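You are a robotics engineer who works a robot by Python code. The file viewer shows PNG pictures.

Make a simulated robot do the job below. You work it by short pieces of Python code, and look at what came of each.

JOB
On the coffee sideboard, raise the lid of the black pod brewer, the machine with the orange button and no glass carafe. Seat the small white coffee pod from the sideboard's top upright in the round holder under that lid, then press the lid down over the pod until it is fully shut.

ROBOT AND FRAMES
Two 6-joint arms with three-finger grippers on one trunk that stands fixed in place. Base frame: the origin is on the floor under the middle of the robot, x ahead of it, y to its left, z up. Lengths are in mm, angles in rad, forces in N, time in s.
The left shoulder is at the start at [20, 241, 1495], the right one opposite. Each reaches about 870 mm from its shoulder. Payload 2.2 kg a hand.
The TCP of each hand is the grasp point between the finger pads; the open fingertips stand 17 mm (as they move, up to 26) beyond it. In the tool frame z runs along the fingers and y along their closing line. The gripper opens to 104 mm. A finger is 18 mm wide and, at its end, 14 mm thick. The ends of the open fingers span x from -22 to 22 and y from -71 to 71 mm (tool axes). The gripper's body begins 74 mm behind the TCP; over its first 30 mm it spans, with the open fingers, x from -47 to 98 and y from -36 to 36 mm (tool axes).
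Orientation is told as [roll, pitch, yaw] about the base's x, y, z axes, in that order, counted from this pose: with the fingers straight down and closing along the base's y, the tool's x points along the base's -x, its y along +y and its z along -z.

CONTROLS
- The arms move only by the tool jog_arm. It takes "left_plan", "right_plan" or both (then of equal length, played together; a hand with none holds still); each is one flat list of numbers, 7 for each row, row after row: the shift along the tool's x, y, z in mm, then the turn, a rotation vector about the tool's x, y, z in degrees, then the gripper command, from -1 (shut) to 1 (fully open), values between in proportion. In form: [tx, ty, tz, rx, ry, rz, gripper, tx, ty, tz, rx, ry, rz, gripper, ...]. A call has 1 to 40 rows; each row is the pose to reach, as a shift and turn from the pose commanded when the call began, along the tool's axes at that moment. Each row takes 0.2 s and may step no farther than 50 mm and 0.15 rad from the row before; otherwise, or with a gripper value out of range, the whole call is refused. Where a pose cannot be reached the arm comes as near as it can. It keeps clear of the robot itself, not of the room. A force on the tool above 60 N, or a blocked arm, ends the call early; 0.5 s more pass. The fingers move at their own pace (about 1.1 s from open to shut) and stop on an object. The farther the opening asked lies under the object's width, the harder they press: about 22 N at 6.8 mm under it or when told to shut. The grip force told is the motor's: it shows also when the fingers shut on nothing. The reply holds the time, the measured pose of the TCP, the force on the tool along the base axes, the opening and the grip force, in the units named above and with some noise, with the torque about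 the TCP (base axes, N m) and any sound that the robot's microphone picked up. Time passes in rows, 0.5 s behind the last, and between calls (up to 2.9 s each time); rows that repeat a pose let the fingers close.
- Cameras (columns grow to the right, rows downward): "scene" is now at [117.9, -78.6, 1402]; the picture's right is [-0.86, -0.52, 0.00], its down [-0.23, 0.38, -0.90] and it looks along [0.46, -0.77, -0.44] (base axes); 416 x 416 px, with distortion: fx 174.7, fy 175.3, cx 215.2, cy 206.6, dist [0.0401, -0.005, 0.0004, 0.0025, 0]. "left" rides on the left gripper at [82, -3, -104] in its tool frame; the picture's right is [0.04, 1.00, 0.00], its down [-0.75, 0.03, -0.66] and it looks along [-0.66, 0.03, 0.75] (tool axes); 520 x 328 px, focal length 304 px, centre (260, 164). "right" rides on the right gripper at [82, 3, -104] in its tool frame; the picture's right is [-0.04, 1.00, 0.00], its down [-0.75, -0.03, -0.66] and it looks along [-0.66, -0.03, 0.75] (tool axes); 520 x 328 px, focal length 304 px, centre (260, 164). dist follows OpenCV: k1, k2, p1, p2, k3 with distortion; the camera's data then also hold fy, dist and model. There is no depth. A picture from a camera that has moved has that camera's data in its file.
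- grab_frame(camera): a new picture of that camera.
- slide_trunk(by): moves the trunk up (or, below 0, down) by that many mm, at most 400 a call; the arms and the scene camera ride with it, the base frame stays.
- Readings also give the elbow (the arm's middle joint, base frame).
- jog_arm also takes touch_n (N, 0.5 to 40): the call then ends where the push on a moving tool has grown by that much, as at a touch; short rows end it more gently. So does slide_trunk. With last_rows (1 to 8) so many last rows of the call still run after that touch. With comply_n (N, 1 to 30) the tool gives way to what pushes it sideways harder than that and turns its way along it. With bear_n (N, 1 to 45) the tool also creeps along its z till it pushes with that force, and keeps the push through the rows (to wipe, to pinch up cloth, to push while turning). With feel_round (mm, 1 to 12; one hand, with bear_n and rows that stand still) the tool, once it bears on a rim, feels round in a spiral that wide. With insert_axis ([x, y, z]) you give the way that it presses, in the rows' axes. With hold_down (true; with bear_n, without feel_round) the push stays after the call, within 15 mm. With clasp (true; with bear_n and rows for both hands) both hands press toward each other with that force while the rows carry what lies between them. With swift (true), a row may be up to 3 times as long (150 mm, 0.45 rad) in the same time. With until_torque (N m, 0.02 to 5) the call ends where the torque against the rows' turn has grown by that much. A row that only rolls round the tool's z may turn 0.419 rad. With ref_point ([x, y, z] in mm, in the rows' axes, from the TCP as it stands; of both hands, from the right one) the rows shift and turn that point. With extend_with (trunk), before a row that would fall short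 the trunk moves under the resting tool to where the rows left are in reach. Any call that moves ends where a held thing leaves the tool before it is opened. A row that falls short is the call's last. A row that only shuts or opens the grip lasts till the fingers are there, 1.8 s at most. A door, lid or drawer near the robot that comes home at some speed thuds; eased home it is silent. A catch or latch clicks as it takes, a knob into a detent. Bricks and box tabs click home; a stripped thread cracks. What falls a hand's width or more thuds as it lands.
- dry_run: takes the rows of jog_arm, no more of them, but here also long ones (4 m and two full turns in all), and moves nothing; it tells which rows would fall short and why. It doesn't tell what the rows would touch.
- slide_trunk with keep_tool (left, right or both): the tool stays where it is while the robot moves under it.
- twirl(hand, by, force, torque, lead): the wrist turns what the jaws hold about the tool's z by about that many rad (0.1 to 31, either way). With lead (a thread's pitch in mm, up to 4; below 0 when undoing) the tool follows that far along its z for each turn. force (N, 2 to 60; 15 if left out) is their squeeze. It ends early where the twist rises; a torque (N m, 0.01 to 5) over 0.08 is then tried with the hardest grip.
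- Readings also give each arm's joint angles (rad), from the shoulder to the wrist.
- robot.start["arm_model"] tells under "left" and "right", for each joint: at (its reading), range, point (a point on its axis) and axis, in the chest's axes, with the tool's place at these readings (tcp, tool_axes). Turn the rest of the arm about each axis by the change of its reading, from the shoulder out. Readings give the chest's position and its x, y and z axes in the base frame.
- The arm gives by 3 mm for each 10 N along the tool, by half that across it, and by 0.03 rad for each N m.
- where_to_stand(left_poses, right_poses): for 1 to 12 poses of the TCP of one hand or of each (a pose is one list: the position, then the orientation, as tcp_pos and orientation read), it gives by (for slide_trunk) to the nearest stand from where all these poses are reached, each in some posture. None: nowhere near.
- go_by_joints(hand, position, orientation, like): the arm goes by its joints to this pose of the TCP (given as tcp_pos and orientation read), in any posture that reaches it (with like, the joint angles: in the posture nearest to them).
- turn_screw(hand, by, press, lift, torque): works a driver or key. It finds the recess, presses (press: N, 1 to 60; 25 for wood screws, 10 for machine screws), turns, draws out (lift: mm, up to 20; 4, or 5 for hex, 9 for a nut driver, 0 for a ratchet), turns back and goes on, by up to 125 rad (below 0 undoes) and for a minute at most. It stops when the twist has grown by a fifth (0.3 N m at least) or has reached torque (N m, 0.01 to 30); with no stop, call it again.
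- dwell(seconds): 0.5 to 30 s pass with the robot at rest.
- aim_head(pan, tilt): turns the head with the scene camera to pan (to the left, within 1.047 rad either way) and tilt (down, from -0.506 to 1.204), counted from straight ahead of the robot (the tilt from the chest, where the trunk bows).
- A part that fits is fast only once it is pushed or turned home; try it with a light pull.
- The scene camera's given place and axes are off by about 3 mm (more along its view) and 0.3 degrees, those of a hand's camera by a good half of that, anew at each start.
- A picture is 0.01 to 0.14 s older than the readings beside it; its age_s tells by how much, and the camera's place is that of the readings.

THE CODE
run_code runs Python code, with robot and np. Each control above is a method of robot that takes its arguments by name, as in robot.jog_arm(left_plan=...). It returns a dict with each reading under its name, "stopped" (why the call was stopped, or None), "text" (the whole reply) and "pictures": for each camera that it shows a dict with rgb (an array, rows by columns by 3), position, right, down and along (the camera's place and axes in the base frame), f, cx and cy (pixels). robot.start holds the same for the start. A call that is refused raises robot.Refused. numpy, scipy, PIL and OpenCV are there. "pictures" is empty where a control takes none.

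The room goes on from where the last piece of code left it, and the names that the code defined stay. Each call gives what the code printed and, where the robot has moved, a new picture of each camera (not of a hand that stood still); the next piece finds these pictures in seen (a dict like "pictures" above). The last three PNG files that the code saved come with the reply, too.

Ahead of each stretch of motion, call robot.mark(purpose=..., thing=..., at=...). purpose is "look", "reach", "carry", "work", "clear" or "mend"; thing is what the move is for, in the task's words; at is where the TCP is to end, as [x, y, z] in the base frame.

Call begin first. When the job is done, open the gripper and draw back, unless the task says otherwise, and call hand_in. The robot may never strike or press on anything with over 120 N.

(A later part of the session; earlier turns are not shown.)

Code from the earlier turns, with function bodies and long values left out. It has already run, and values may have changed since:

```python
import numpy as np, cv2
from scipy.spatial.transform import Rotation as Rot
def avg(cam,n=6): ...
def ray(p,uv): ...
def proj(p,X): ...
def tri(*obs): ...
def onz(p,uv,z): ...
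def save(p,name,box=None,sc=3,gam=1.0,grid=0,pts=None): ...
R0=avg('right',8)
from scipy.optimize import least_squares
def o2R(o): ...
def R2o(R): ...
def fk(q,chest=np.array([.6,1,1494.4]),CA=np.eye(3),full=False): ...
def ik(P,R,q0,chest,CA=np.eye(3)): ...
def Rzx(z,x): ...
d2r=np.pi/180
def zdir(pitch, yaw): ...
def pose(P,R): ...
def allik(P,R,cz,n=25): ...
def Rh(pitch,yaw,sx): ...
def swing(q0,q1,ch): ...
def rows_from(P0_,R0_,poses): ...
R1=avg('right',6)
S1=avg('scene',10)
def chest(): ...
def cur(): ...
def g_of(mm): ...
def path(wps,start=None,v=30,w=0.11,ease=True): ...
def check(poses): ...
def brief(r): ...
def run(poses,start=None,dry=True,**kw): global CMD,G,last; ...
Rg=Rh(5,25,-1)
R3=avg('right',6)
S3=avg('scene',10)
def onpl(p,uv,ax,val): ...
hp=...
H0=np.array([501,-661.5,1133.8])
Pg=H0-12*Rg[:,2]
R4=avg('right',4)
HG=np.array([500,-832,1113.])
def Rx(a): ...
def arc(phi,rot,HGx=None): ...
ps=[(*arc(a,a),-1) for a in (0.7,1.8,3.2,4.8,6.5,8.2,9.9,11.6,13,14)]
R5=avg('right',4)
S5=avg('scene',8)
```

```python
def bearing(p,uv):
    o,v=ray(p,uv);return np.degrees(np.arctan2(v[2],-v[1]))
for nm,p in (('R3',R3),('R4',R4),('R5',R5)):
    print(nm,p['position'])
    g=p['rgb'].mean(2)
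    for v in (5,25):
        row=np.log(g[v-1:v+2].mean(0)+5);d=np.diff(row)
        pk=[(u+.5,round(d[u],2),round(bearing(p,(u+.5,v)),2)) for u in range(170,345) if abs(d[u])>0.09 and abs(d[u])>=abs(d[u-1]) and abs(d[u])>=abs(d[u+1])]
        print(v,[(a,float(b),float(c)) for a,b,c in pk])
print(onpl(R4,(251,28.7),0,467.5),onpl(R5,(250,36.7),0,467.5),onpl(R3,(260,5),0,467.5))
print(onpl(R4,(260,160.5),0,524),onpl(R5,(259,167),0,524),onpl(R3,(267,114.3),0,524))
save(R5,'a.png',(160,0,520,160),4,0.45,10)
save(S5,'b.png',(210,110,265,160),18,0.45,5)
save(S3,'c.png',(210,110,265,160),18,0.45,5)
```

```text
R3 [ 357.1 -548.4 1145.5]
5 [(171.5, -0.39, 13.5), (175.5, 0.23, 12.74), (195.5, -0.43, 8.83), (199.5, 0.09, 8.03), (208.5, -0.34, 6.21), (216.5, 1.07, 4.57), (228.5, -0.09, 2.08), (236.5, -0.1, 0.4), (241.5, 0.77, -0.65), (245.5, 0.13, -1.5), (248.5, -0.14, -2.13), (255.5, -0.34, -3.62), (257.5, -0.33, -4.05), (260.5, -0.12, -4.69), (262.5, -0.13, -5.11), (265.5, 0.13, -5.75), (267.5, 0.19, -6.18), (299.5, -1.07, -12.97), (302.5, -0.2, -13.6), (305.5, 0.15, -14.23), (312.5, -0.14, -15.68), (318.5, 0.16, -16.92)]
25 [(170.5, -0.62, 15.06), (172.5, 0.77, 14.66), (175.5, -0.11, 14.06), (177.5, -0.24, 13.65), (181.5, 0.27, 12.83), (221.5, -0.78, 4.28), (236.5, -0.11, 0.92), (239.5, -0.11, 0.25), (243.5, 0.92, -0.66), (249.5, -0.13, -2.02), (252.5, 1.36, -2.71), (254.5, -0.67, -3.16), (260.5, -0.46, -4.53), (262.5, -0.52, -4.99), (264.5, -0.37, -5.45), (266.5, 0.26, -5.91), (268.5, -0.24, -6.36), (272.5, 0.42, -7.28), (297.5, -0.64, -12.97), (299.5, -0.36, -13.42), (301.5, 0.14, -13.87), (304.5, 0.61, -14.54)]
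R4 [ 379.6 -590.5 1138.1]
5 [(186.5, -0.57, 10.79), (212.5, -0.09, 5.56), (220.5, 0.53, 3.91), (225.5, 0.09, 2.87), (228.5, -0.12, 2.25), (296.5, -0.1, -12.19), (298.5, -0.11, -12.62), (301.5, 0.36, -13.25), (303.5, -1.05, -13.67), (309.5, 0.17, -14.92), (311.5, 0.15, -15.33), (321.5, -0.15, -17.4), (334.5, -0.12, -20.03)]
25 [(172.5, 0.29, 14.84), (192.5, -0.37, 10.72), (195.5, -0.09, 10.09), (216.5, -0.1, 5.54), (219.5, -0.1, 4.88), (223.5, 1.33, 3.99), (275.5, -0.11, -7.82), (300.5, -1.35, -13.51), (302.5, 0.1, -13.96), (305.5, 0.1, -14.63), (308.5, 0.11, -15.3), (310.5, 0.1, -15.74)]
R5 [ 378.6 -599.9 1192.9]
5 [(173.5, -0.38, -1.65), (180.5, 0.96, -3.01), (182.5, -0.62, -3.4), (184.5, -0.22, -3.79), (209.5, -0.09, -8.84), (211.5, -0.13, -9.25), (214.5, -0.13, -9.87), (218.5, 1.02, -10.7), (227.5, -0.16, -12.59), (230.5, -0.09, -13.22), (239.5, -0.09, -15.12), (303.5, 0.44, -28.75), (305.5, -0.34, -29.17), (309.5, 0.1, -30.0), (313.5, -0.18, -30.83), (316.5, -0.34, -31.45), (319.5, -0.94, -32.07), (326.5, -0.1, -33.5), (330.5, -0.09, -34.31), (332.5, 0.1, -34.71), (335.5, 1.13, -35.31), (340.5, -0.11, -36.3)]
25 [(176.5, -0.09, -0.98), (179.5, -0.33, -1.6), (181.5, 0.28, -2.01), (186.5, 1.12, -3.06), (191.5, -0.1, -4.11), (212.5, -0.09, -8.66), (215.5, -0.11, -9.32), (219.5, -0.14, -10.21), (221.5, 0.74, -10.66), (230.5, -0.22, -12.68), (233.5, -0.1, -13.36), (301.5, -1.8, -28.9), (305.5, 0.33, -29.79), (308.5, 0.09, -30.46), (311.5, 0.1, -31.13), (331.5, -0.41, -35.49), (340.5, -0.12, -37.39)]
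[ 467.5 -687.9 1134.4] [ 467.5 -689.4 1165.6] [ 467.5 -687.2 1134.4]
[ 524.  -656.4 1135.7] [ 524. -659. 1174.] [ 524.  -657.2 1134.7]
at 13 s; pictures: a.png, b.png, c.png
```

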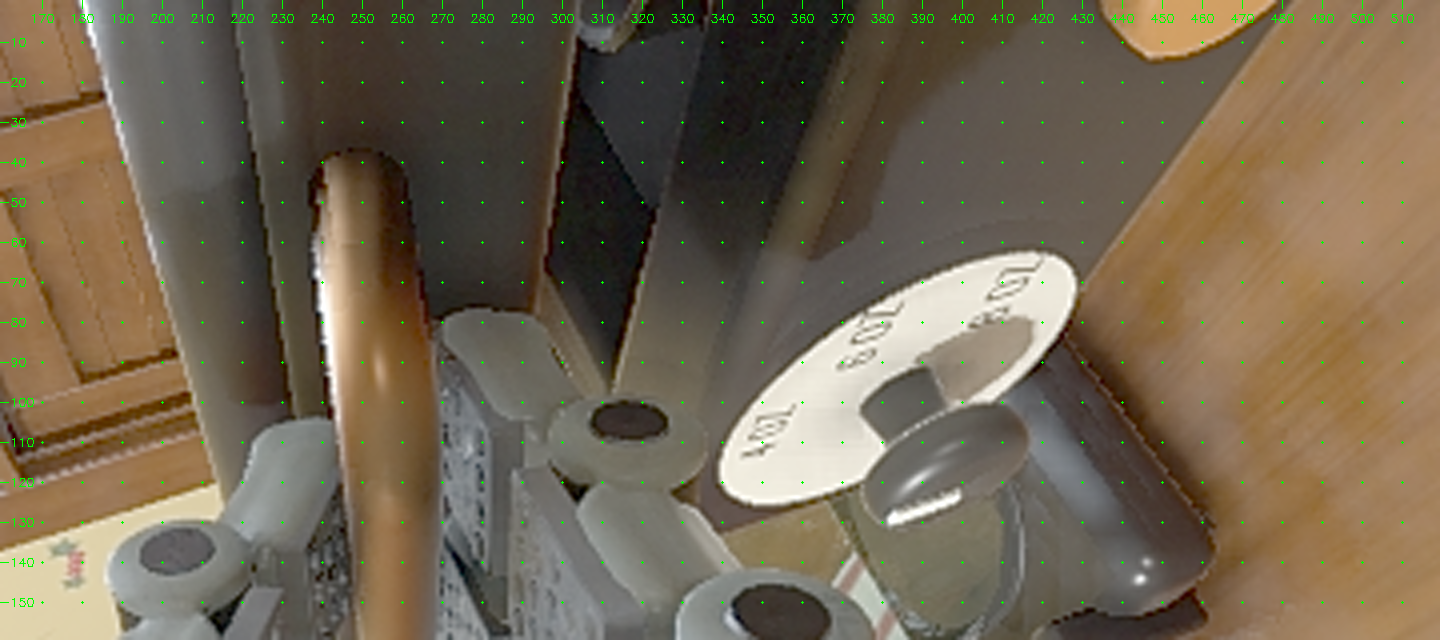

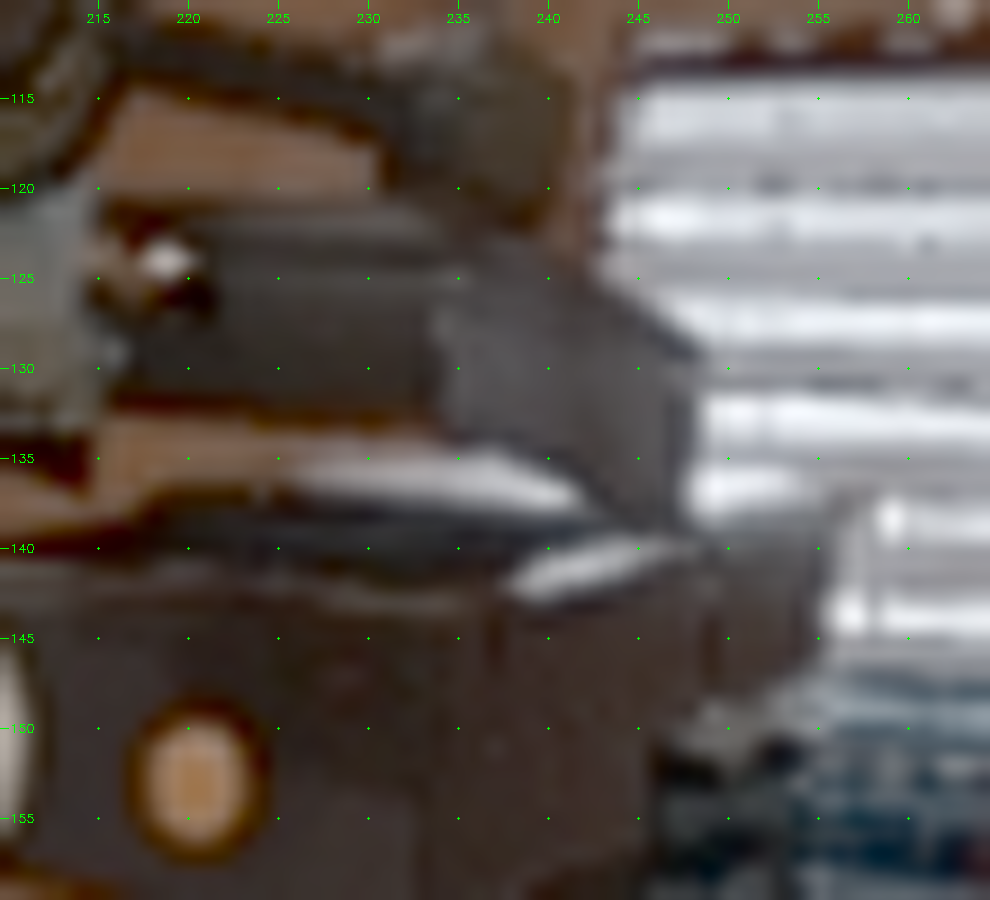

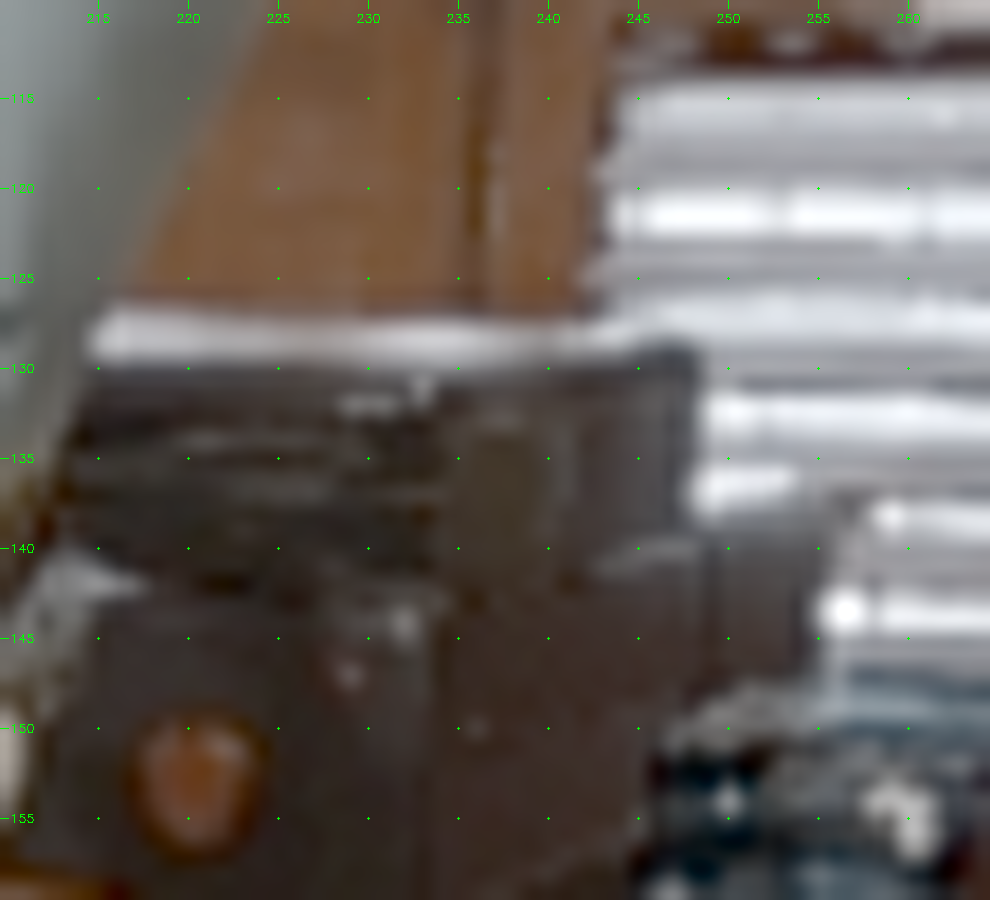

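```python
HG=np.array([500,-825,1144.]);H0=np.array([501,-661.5,1135.3]);DB=8.5
def arc(phi,rot):
    B=HG+Rx(phi)@(H0-HG);R=Rx(rot)@Rg
    return B-DB*R[:,2],R
for phi in (70,80,90,100,110):
    print(phi,[ (rot,check([(*arc(55,38),-1),(*arc(phi,rot),-1)])[-1][[2,6]]) for rot in (35,45,55)])
def rotof(phi): return float(np.interp(phi,[0,13.1,55,80,110],[0,14,40,48,40]))
u=np.arange(1,13)/12;u=.5*u+.5*(3*u**2-2*u**3)
ps=[(*arc(a,rotof(a)),-1) for a in 13.5+(55-13.5)*u]
robot.mark(purpose="work",thing="lid of the black pod brewer",at=[float(v) for v in ps[-1][0]])
run(ps,start=CMD)
R6=avg('right',4);S6=avg('scene',8)
save(R6,'a.png',(130,0,520,220),3,0.5,20,proj(R6,HG+(hp+[0,0,1.3]-HG)@Rx(55).T))
save(S6,'b.png',(180,80,280,180),10,0.5,10)
```

```text
70 [(35, array([1.39, 0.  ])), (45, array([1.26, 0.  ])), (55, array([1.09, 0.  ]))]
80 [(35, array([1.27, 0.  ])), (45, array([1.12, 0.  ])), (55, array([0.93, 0.  ]))]
90 [(35, array([1.14, 0.  ])), (45, array([0.97, 0.  ])), (55, array([0.71, 0.  ]))]
100 [(35, array([1., 0.])), (45, array([0.78, 0.  ])), (55, array([0.33, 0.  ]))]
110 [(35, array([0.83, 0.  ])), (45, array([0.52, 0.  ])), (55, array([ 0.18, 12.96]))]
stopped: None
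clock: 15.9
right_tcp_pos: [498.0, -713.6, 1282.7]
right_orientation: [-0.824, -0.302, 0.331]
right_force: [-3.6, 9.8, 6.6]
right_moment: [0.3, 0.19, 0.34]
right_opening: 8.9
right_grasp_force: 21.9
right_joint angles: [-0.19, 2.128, 0.0, 1.48, 1.33, -0.955, 0.058]
right_elbow: [93.4, -531.1, 1454.8]
right joints allow a turn about the tool's z of: [2.793, -2.967]
trunk travel left (down, up): [-476.0, 265.0]
chest position: [6.9, 2.2, 1285.0]
at 16 s; pictures: scene, right, a.png, b.png
```

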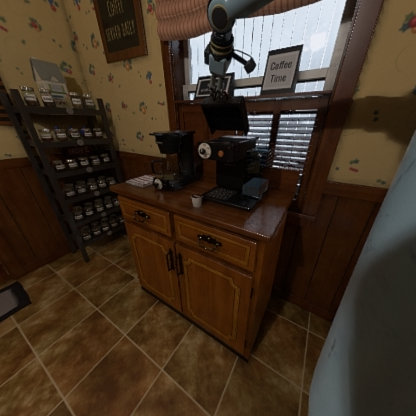

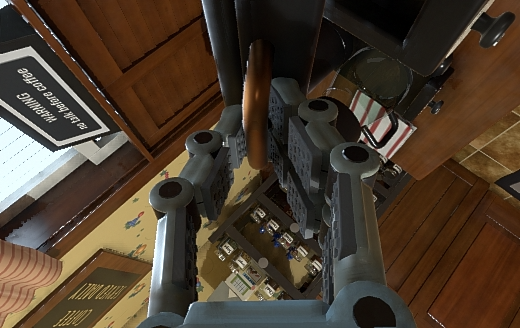

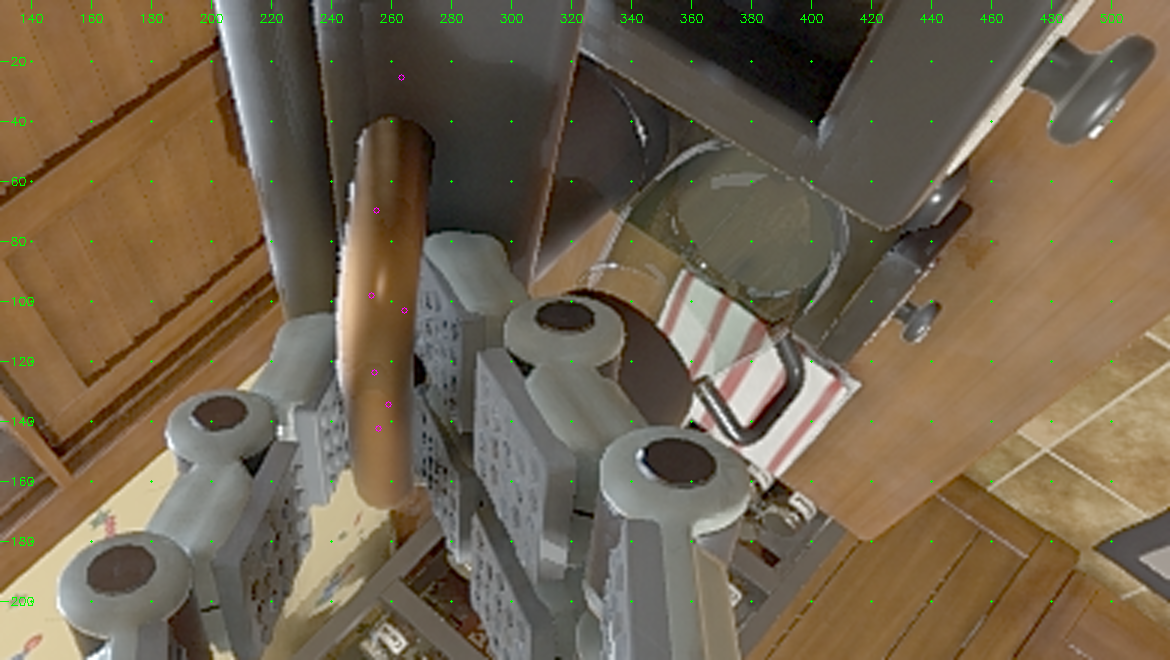

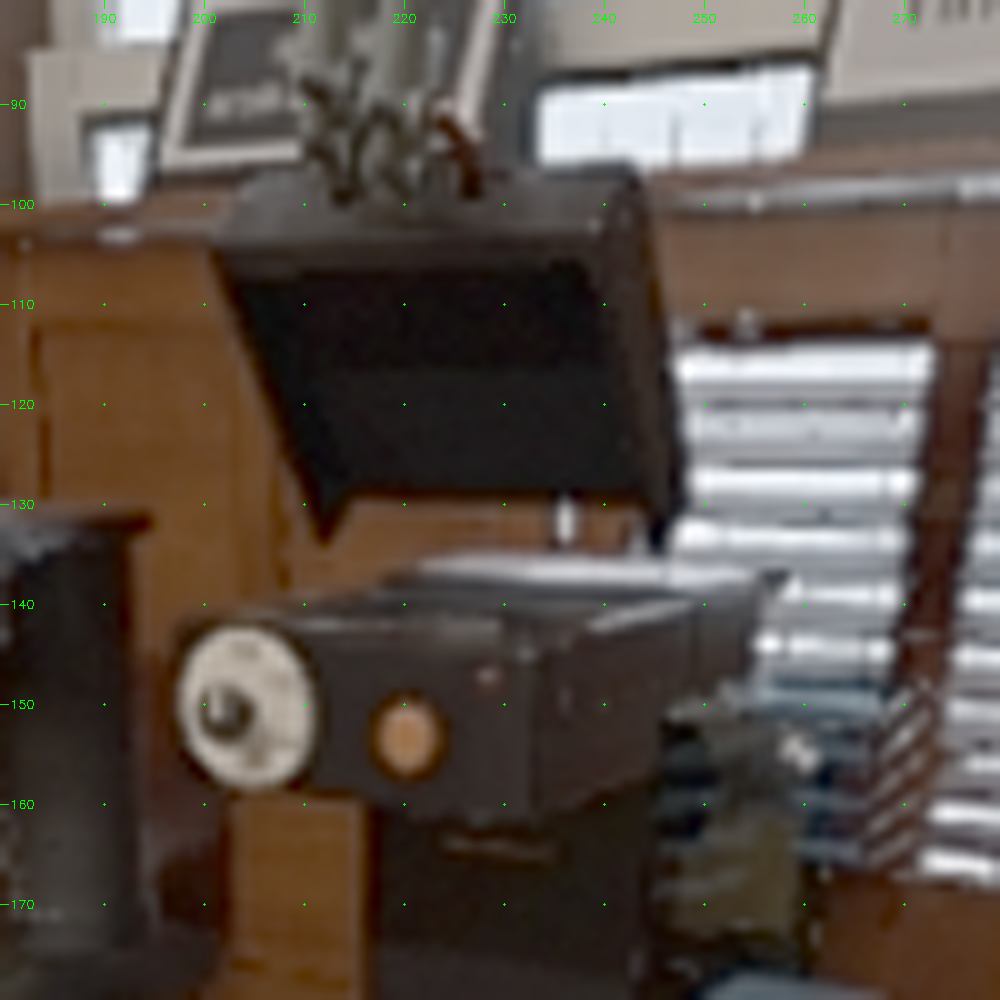

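```python
obs=[(R3,(260,5),(267,114.3),0),(R4,(251,28.7),(260,160.5),0),(R5,(250,36.7),(259,167),1),(R6,(261,38.3),(258,169.3),2)]
def fit(obs,n,x0):
    def f(x):
        h=np.array([0,x[0],x[1]]);a=np.array([x[6],x[2],x[3]]);b=np.array([x[7],x[4],x[5]]);ph=np.r_[0,x[8:]];r=[]
        for p,ua,ub,i in obs:
            for X,u,sg in ((a,ua,-1),(b,ub,1)):
                W=h+Rx(ph[i])@(X-h);d=W-p['position'];d/=np.linalg.norm(d);t=p['down']-d*(d@p['down']);t/=np.linalg.norm(t)
                r+=list(proj(p,W+sg*4.8*t)[0]-u)
        return np.r_[r,(x[6]-472)/1.,(x[7]-521)/1.]
    r=least_squares(f,x0);return r.x,r.fun
x,r=fit(obs,2,[-825,1144,-690,1135,-662,1135,472,521,13,53]);print(x,r)
for uv in [(243,97),(238.5,104.5),(248.5,129),(245.5,135)]: print(onpl(S6,uv,0,415))
print(onpl(S6,(212,134),0,585),onpl(S6,(201,104),0,585))
print([onz(R6,uv,1112.5) for uv in [(403,45),(425,76),(420,0),(325,10)]])
```

```text
[-844.83 1145.38 -686.27 1134.55 -660.58 1135.21  472.38  520.84   11.6    49.26] [ 0.11 -0.87 -1.39  0.41  0.74 -0.2   0.03 -0.6  -0.25  0.96  0.56  0.48 -0.52 -0.22  0.56 -0.11  0.38 -0.16]
[ 415.  -753.9 1261.2]
[ 415.  -719.8 1236.9]
[ 415.  -832.  1156.6]
[ 415.  -804.5 1135.5]
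[ 585.  -817.4 1133.3] [ 585.  -736.8 1245.8]
[array([ 566.2, -716.8, 1112.5]), array([ 580.8, -689. , 1112.5]), array([ 528.3, -721.3, 1112.5]), array([ 576.4, -793.8, 1112.5])]
at 16 s; pictures: none, as the robot has not moved
```

```python
HG=np.array([500,-836,1149.]);H0=np.array([500,-661.5,1135.3]);DB=7.5
def rotof(phi): return float(np.interp(phi,[0,12,52,80,105],[0,14,40,50,44]))
print(arc(52,40)[0],cur()[0],CMD[0])
ps=[(*arc(a,rotof(a)),-1) for a in np.arange(53.5,104,1.55)]
robot.mark(purpose="work",thing="lid of the black pod brewer",at=[float(v) for v in arc(85,50)[0]])
run(ps,start=CMD,touch_n=6)
R7=avg('right',4);S7=avg('scene',8)
save(R7,'a.png',(130,0,520,220),3,0.5,20)
save(S7,'b.png',(180,70,280,170),10,0.5,10)
```

```text
[ 496.83 -712.96 1282.88] [ 498.  -713.6 1282.7] [ 497.41 -718.65 1278.39]
stopped: stopped in row 29 (right hand): the force on the tool changed by as much as was asked; the commanded pose now lies on the row's line, as far along as the tool got
clock: 22.3
right_tcp_pos: [497.0, -827.3, 1330.5]
right_orientation: [-0.71, -0.338, 0.295]
right_force: [-0.3, 1.3, 2.9]
right_moment: [0.21, 0.18, 0.37]
right_opening: 13.5
right_grasp_force: 21.4
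right_joint angles: [-0.501, 2.227, 0.0, 0.768, 2.11, -0.869, -0.677]
right_elbow: [156.8, -511.9, 1450.1]
right joints allow a turn about the tool's z of: [3.665, -2.269]
trunk travel left (down, up): [-477.0, 265.0]
chest position: [7.1, 0.4, 1285.3]
stopped in row 29 (right hand): the force on the tool changed by as much as was asked; the commanded pose now lies on the row's line, as far along as the tool got
at 22 s; pictures: scene, right, a.png, b.png
```

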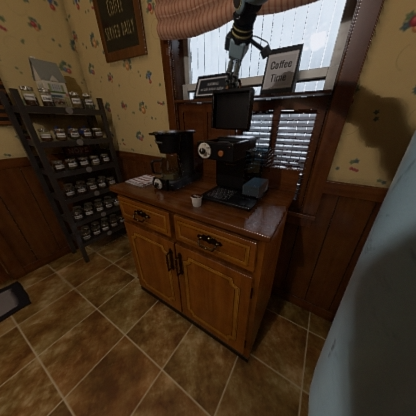

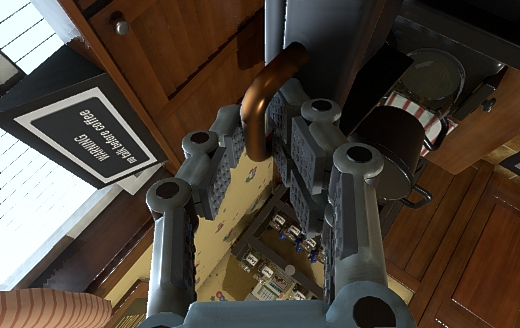

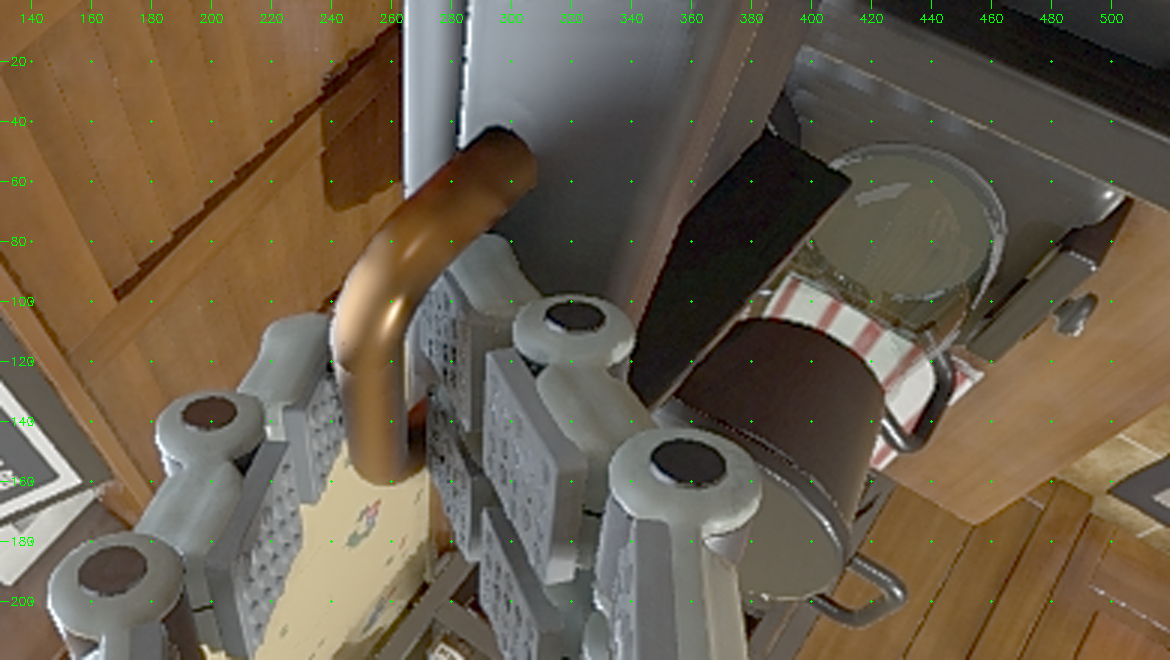

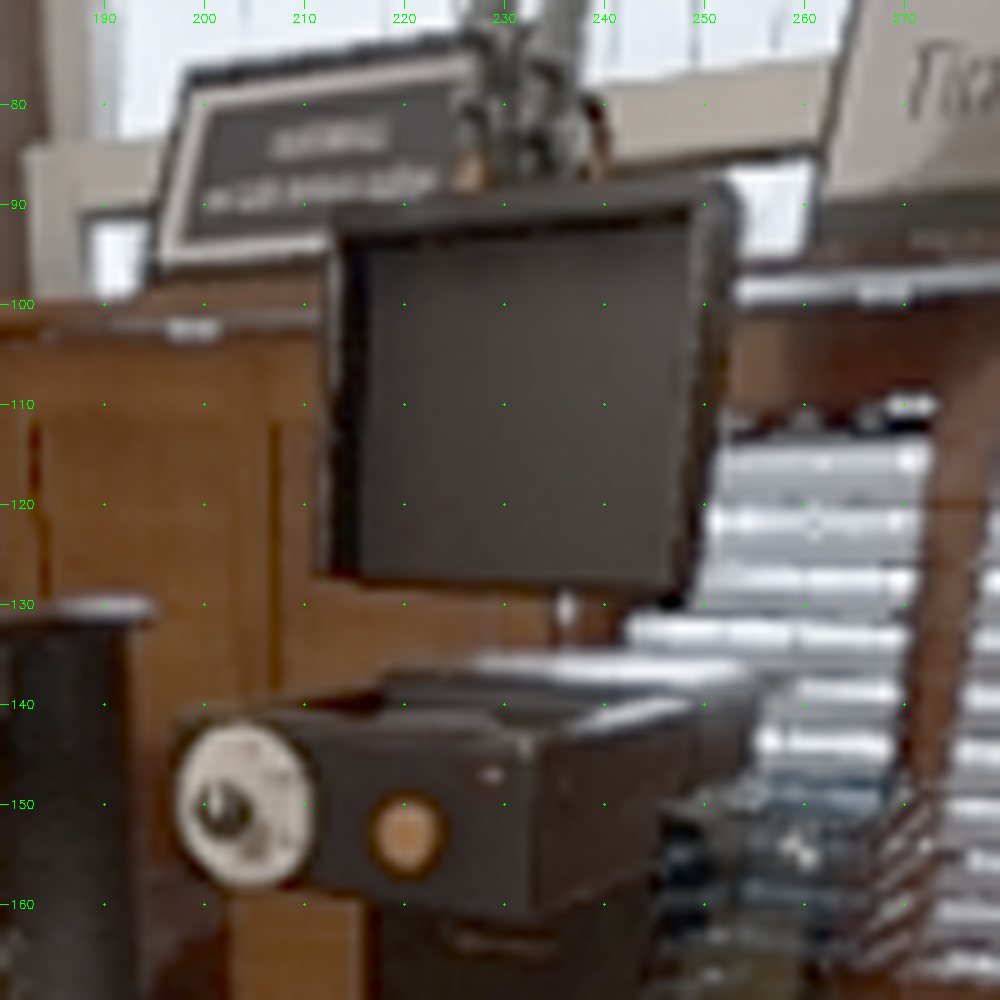

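```python
Popen,Ropen=cur()
x,r=fit(obs+[(R7,(296,41.3),(257,161),3)],3,list(x)+[95]);print(x,r)
def Rp(p,y): return Rzx(zdir(p,y),(0,0,1))
Pv=np.array([497,-705,1290.]);Rv=Rp(36,28)
robot.mark(purpose="clear",thing="lid of the black pod brewer",at=[float(v) for v in Pv])
G=g_of(18)
ps=[(Popen,Ropen,G)]+path([(Popen-22*Ropen[:,2],Ropen,g_of(20)),(Popen-48*Ropen[:,2]+[0,6,-4],Ropen,g_of(28)),(Pv,Rv,g_of(76))],v=14,w=0.14)
print(len(ps),check(ps)[::4])
```

```text
[-833.01 1149.65 -686.34 1134.86 -660.87 1134.83  472.15  521.23   12.48   53.06   95.33] [-0.5  -1.31 -0.86  0.3  -0.05 -0.73  0.71 -0.88 -0.29  1.93  1.08  1.66  0.51 -1.21 -0.55 -0.87 -0.29  1.12 -0.01 -0.5   0.15  0.23]
23 [[-0.5   2.23  0.77  2.11 -0.87 -0.68  0.  ]
 [-0.33  2.21  0.92  1.95 -0.93 -0.57  0.  ]
 [-0.23  2.22  1.09  1.77 -0.99 -0.71  0.  ]
 [-0.18  2.23  1.26  1.61 -1.03 -1.05  0.  ]
 [-0.17  2.22  1.41  1.43 -1.05 -1.37  0.  ]
 [-0.2   2.2   1.51  1.28 -1.03 -1.61  0.  ]]
at 22 s; pictures: none, as the robot has not moved
```

```python
ps=[(Popen,Ropen,G)]+path([(Popen-22*Ropen[:,2],Ropen,g_of(20)),(Popen-48*Ropen[:,2]+[0,6,-4],Ropen,g_of(28)),(Pv,Rv,g_of(76))],v=14,w=0.14)
run(ps)
R8=avg('right',6);S8=avg('scene',8)
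save(R8,'a.png',(110,30,410,280),4,0.5,20)
save(S8,'b.png',(180,70,280,170),8,0.5,10)
```

```text
stopped: None
clock: 27.6
right_tcp_pos: [500.6, -706.6, 1287.2]
right_orientation: [0.008, 0.954, 2.048]
right_force: [0.5, -0.6, 0.3]
right_moment: [-0.01, -0.01, -0.01]
right_opening: 75.8
right_grasp_force: 0.0
right_joint angles: [-0.253, 2.211, 0.0, 1.529, 1.223, -1.019, -1.653]
right_elbow: [109.8, -518.3, 1473.6]
right joints allow a turn about the tool's z of: [4.538, -1.222]
trunk travel left (down, up): [-477.0, 265.0]
chest position: [7.1, 0.0, 1285.3]
at 28 s; pictures: scene, right, a.png, b.png
```

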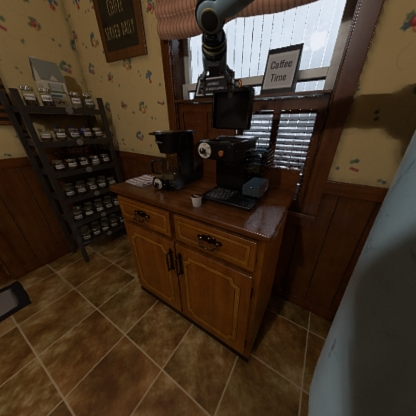

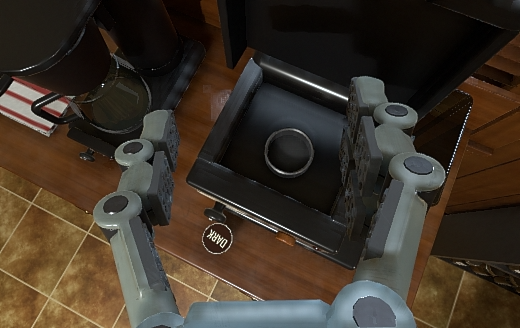

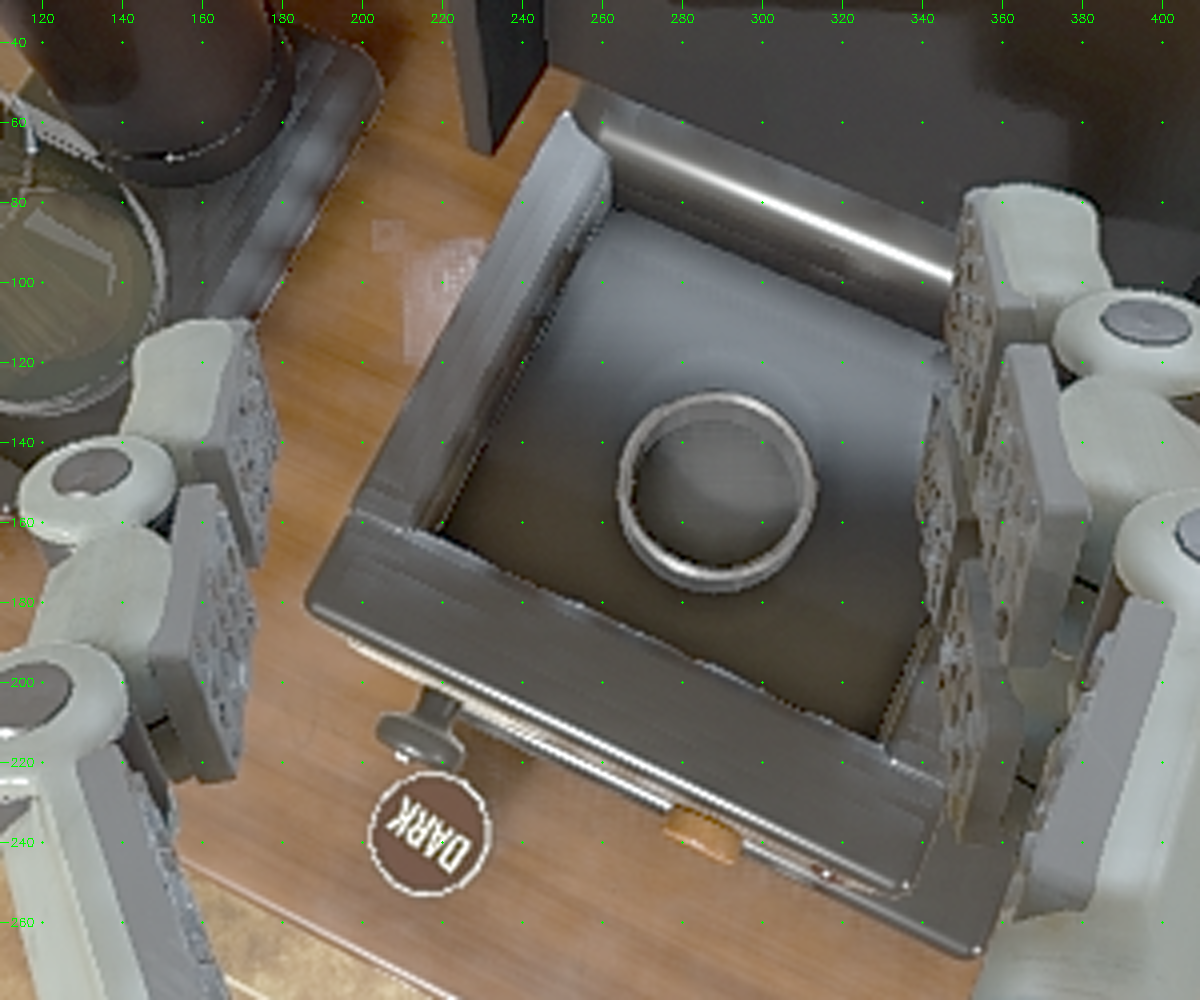

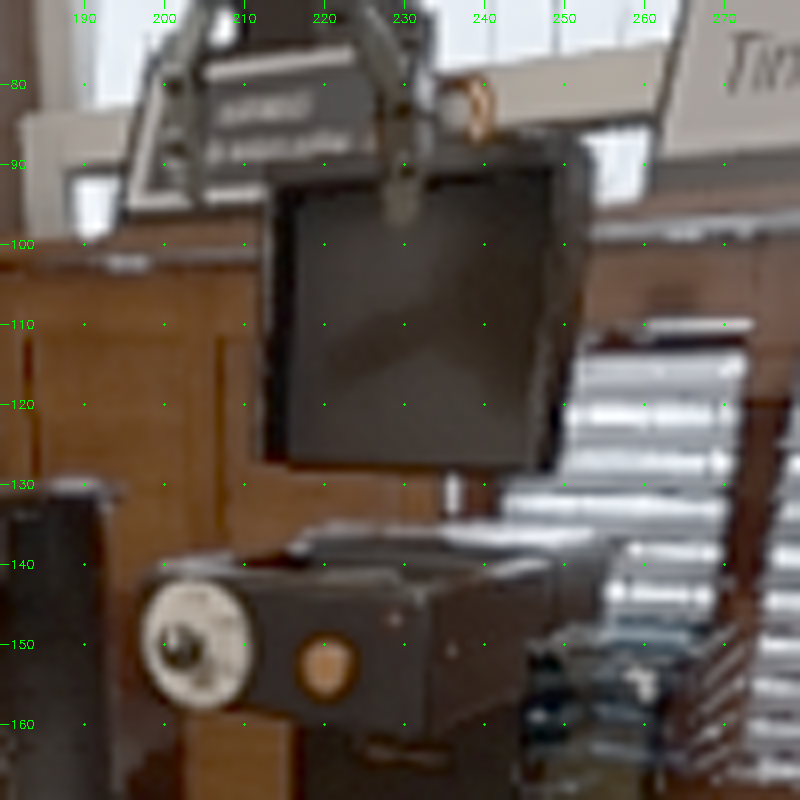

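```python
print(R8['position'],[onz(R8,(288.7,151),z) for z in (1112,1100,1085,1070)])
print(tri((R0,(165.3,54.5)),(R1,(153,76)),(R8,(216.8,238)),(S1,(196.8,214.3))))
Pv2=np.array([510,-625,1185.]);Rv2=Rp(32,34)
robot.mark(purpose="reach",thing="small white coffee pod",at=[556,-637,897])
run(path([(Pv2,Rv2,g_of(76))],v=25),start=CMD)
R9=avg('right',6)
save(R9,'a.png',(190,0,450,170),5,0.45,10)
save(R8,'b.png',(245,110,335,195),12,0.45,10)
```

```text
[ 481.2 -673.  1413.6] [array([ 499.3, -759.9, 1112. ]), array([ 500. , -763.4, 1100. ]), array([ 500.9, -767.7, 1085. ]), array([ 501.8, -772. , 1070. ])]
(array([ 556.6, -636. ,  896.1]), [0.7, 0.7, 2.4, 2.1])
stopped: None
clock: 29.7
right_tcp_pos: [513.7, -628.1, 1180.5]
right_orientation: [0.022, 1.021, 2.169]
right_force: [0.9, -0.9, 0.4]
right_moment: [0.0, 0.04, 0.0]
right_opening: 75.8
right_grasp_force: 0.1
right_joint angles: [-0.431, 2.225, 0.0, 1.82, 0.864, -1.019, -1.176]
right_elbow: [146.8, -513.7, 1458.6]
right joints allow a turn about the tool's z of: [4.189, -1.745]
trunk travel left (down, up): [-477.0, 265.0]
chest position: [7.2, -0.1, 1285.3]
at 30 s; pictures: scene, right, a.png, b.png
```

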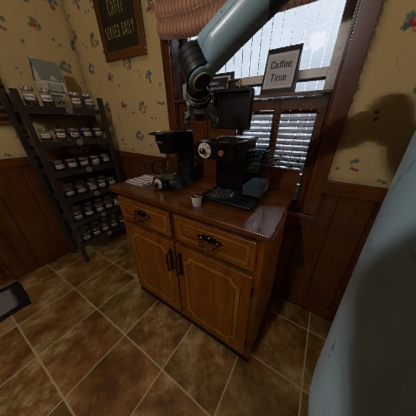

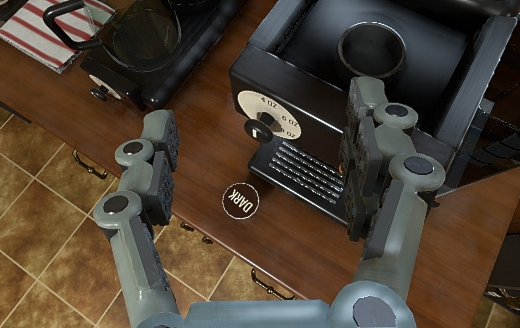

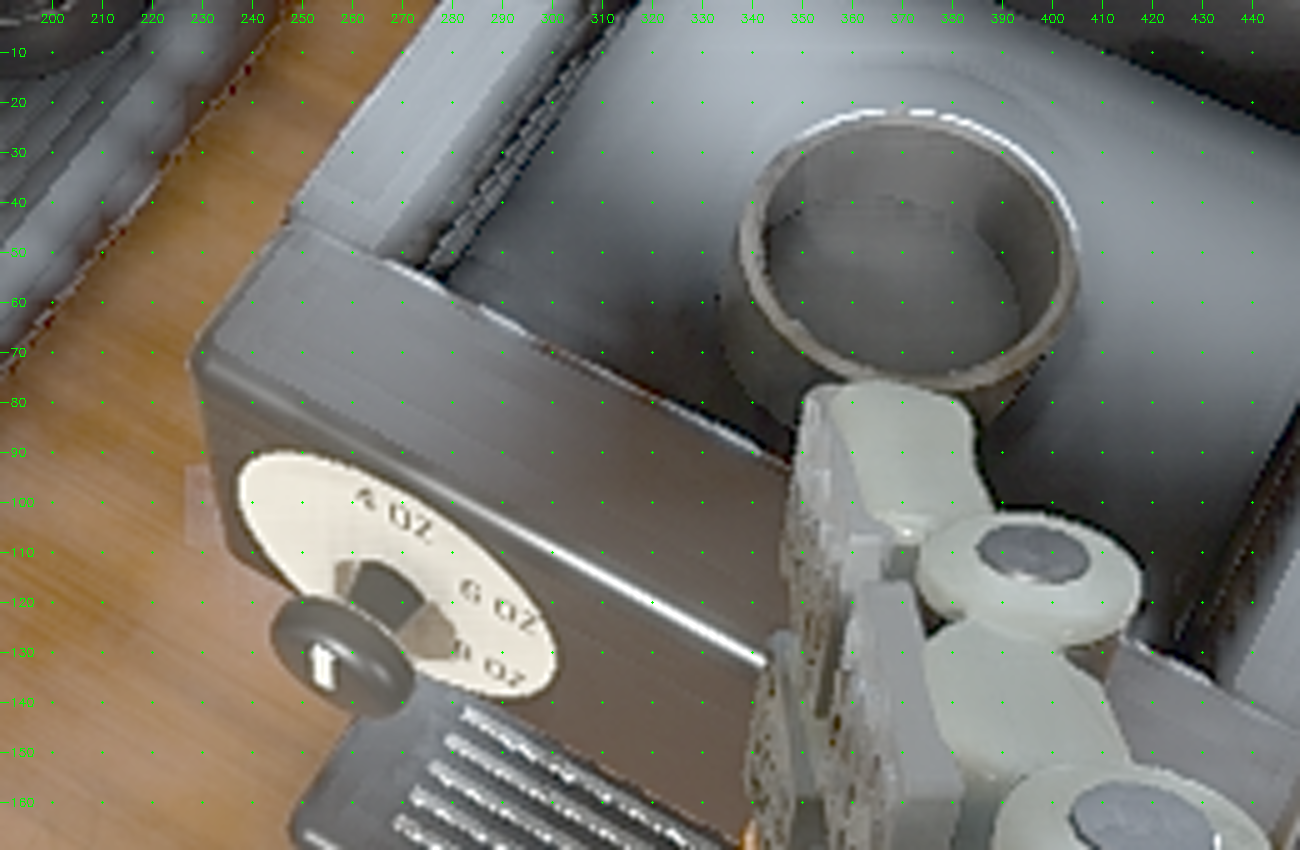

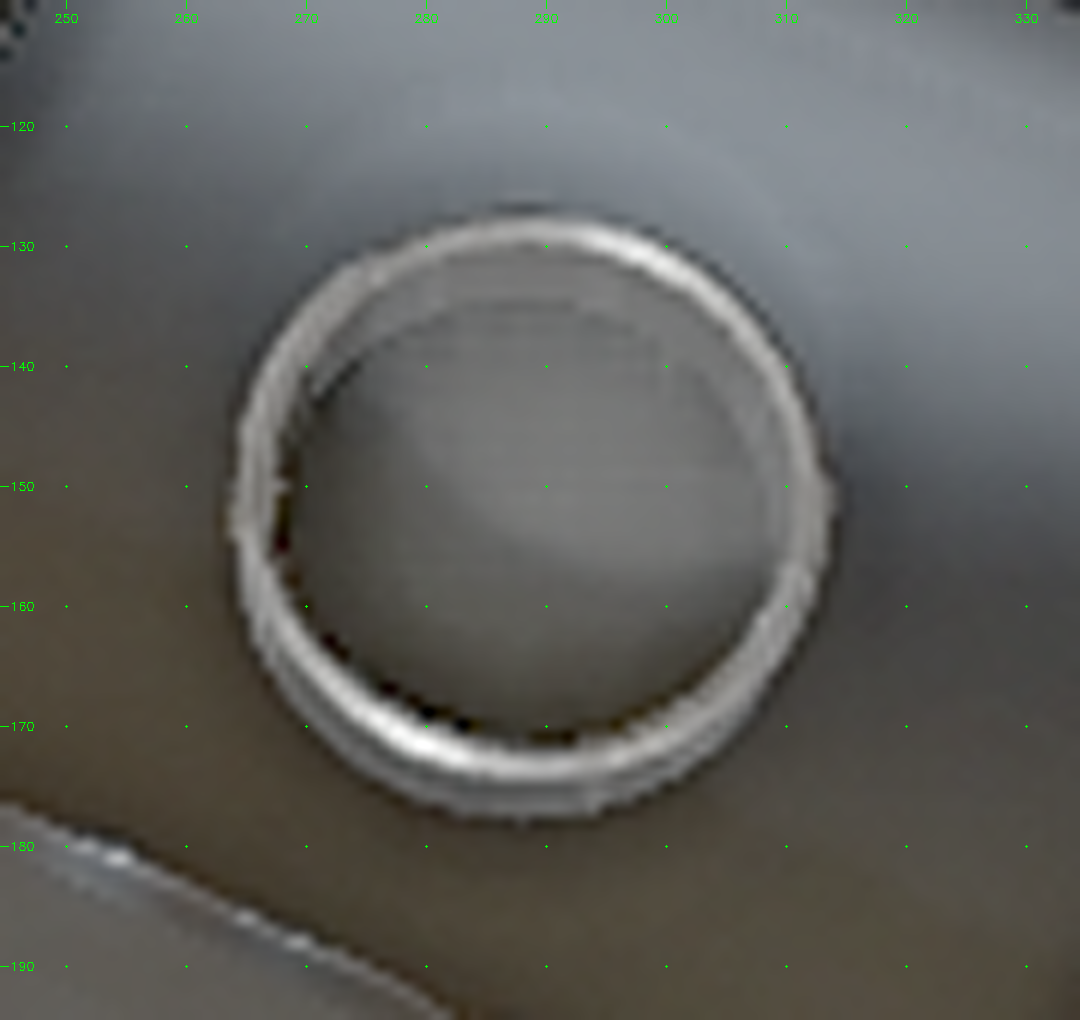

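```python
def onz_(p,uv,z):
    o,v=ray(p,uv);return (o+v*(z-o[2])/v[2])
def circfit(obs,x0,fixz=None):
    def f(x):
        z=x[2] if fixz is None else fixz
        return [np.linalg.norm(onz_(p,uv,z)[:2]-x[:2])-x[3] for p,uvs in obs for uv in uvs]
    r=least_squares(f,x0);return r.x,np.abs(r.fun).max().round(2)
def circ(c,r,n=24):
    a=np.linspace(0,2*np.pi,n,endpoint=False);return np.array(c[:3])+r*np.stack([np.cos(a),np.sin(a),0*a],1)
f8=lambda L:[(245+(a+.5)/12-.5,110+(b+.5)/12-.5) for a,b in L]
f9=lambda L:[(190+(a+.5)/5-.5,(b+.5)/5-.5) for a,b in L]
mid8=f8([(535,231),(660,262),(770,365),(810,500),(760,650),(660,738),(530,766),(400,735),(290,630),(254,500),(290,355),(400,262)])
mid9=f9([(900,118),(990,142),(1050,200),(1070,270),(1040,340),(970,382),(830,362),(770,305),(748,235),(775,168),(830,130)])
RING,e=circfit([(R8,mid8),(R9,mid9)],[500,-763,1100,25]);print('ring mid',RING,e)
print(circfit([(R8,mid8)],RING,RING[2]),circfit([(R9,mid9)],RING,RING[2]))
in8=f8([(535,247),(790,500),(535,747),(276,500)]);print('inner',circfit([(R8,in8)],RING,RING[2]))
for z in (1090,1085,1080,1075,1070): print(z,[np.linalg.norm(onz_(p,uv,z)[:2]-RING[:2]).round(1) for p,uv in [(R8,f8([(520,300)])[0]),(R9,f9([(880,200)])[0]),(R8,f8([(520,820)])[0]),(R9,f9([(735,370)])[0])]])
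print('well',[onz(R8,uv,1112.5) for uv in [(215,163),(330,217),(262,70),(186,181),(336,252)]])
print(tri((R8,(186.5,180)),(R9,(229,72))),tri((R8,(198,157)),(R9,(247.5,43))))
def podpts(p,c,rad):
    g=p['rgb'].mean(2).astype(np.float32);out=[]
    for a in np.linspace(0,2*np.pi,24,endpoint=False):
        rs=np.linspace(rad*.86,rad*1.15,30);U=c[0]+rs*np.cos(a);V=c[1]+rs*np.sin(a)
        val=cv2.remap(g,U[None].astype(np.float32),V[None].astype(np.float32),cv2.INTER_CUBIC)[0];i=val.argmax();out.append((U[i],V[i]))
    return out
pp8=podpts(R8,(216.8,238),15);pp9=podpts(R9,(240,201),18)
for z in (894,897,900): print(z,circfit([(R8,pp8)],[556,-636,897,25],z),circfit([(R9,pp9)],[556,-636,897,25],z))
save(S8,'a.png',(182,185,212,215),30,0.7,5,np.r_[proj(S8,circ([556,-636,897],25)),proj(S8,circ([556,-636,852],20))])
save(R1,'b.png',(130,50,180,100),18,0.7,5,np.r_[proj(R1,circ([556,-636,897],25)),proj(R1,circ([556,-636,852],20))])
```

```text
ring mid [ 499.71 -761.36 1108.05   24.23] 0.32
(array([ 499.69, -761.37, 1108.05,   24.18]), np.float64(0.23)) (array([ 499.73, -761.35, 1108.05,   24.28]), np.float64(0.27))
inner (array([ 499.52, -761.54, 1108.05,   22.45]), np.float64(0.16))
1090 [np.float64(24.0), np.float64(24.0), np.float64(25.4), np.float64(24.9)]
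1085 [np.float64(25.7), np.float64(28.4), np.float64(24.4), np.float64(22.5)]
1080 [np.float64(27.5), np.float64(32.8), np.float64(23.5), np.float64(20.6)]
1075 [np.float64(29.2), np.float64(37.3), np.float64(22.5), np.float64(19.1)]
1070 [np.float64(30.9), np.float64(41.7), np.float64(21.6), np.float64(18.3)]
well [array([ 562.3, -716.2, 1112.5]), array([ 435.6, -715.9, 1112.5]), array([ 563.9, -832. , 1112.5]), array([ 580.4, -687. , 1112.5]), array([ 418. , -688. , 1112.5])]
(array([ 582. , -688.4, 1107.7]), [0.0, 0.0]) (array([ 581.4, -714.3, 1112.8]), [0.2, 0.2])
894 (array([ 558.96, -634.66,  897.  ,   24.46]), np.float64(0.57)) (array([ 558.44, -634.99,  892.19,   24.5 ]), np.float64(0.51))
897 (array([ 558.51, -634.88, 2129.43,   24.32]), np.float64(0.57)) (array([ 557.92, -634.66, -335.42,   24.32]), np.float64(0.51))
900 (array([ 558.06, -635.1 ,  897.  ,   24.18]), np.float64(0.57)) (array([ 557.41, -634.32,  897.  ,   24.14]), np.float64(0.51))
at 30 s; pictures: a.png, b.png
```

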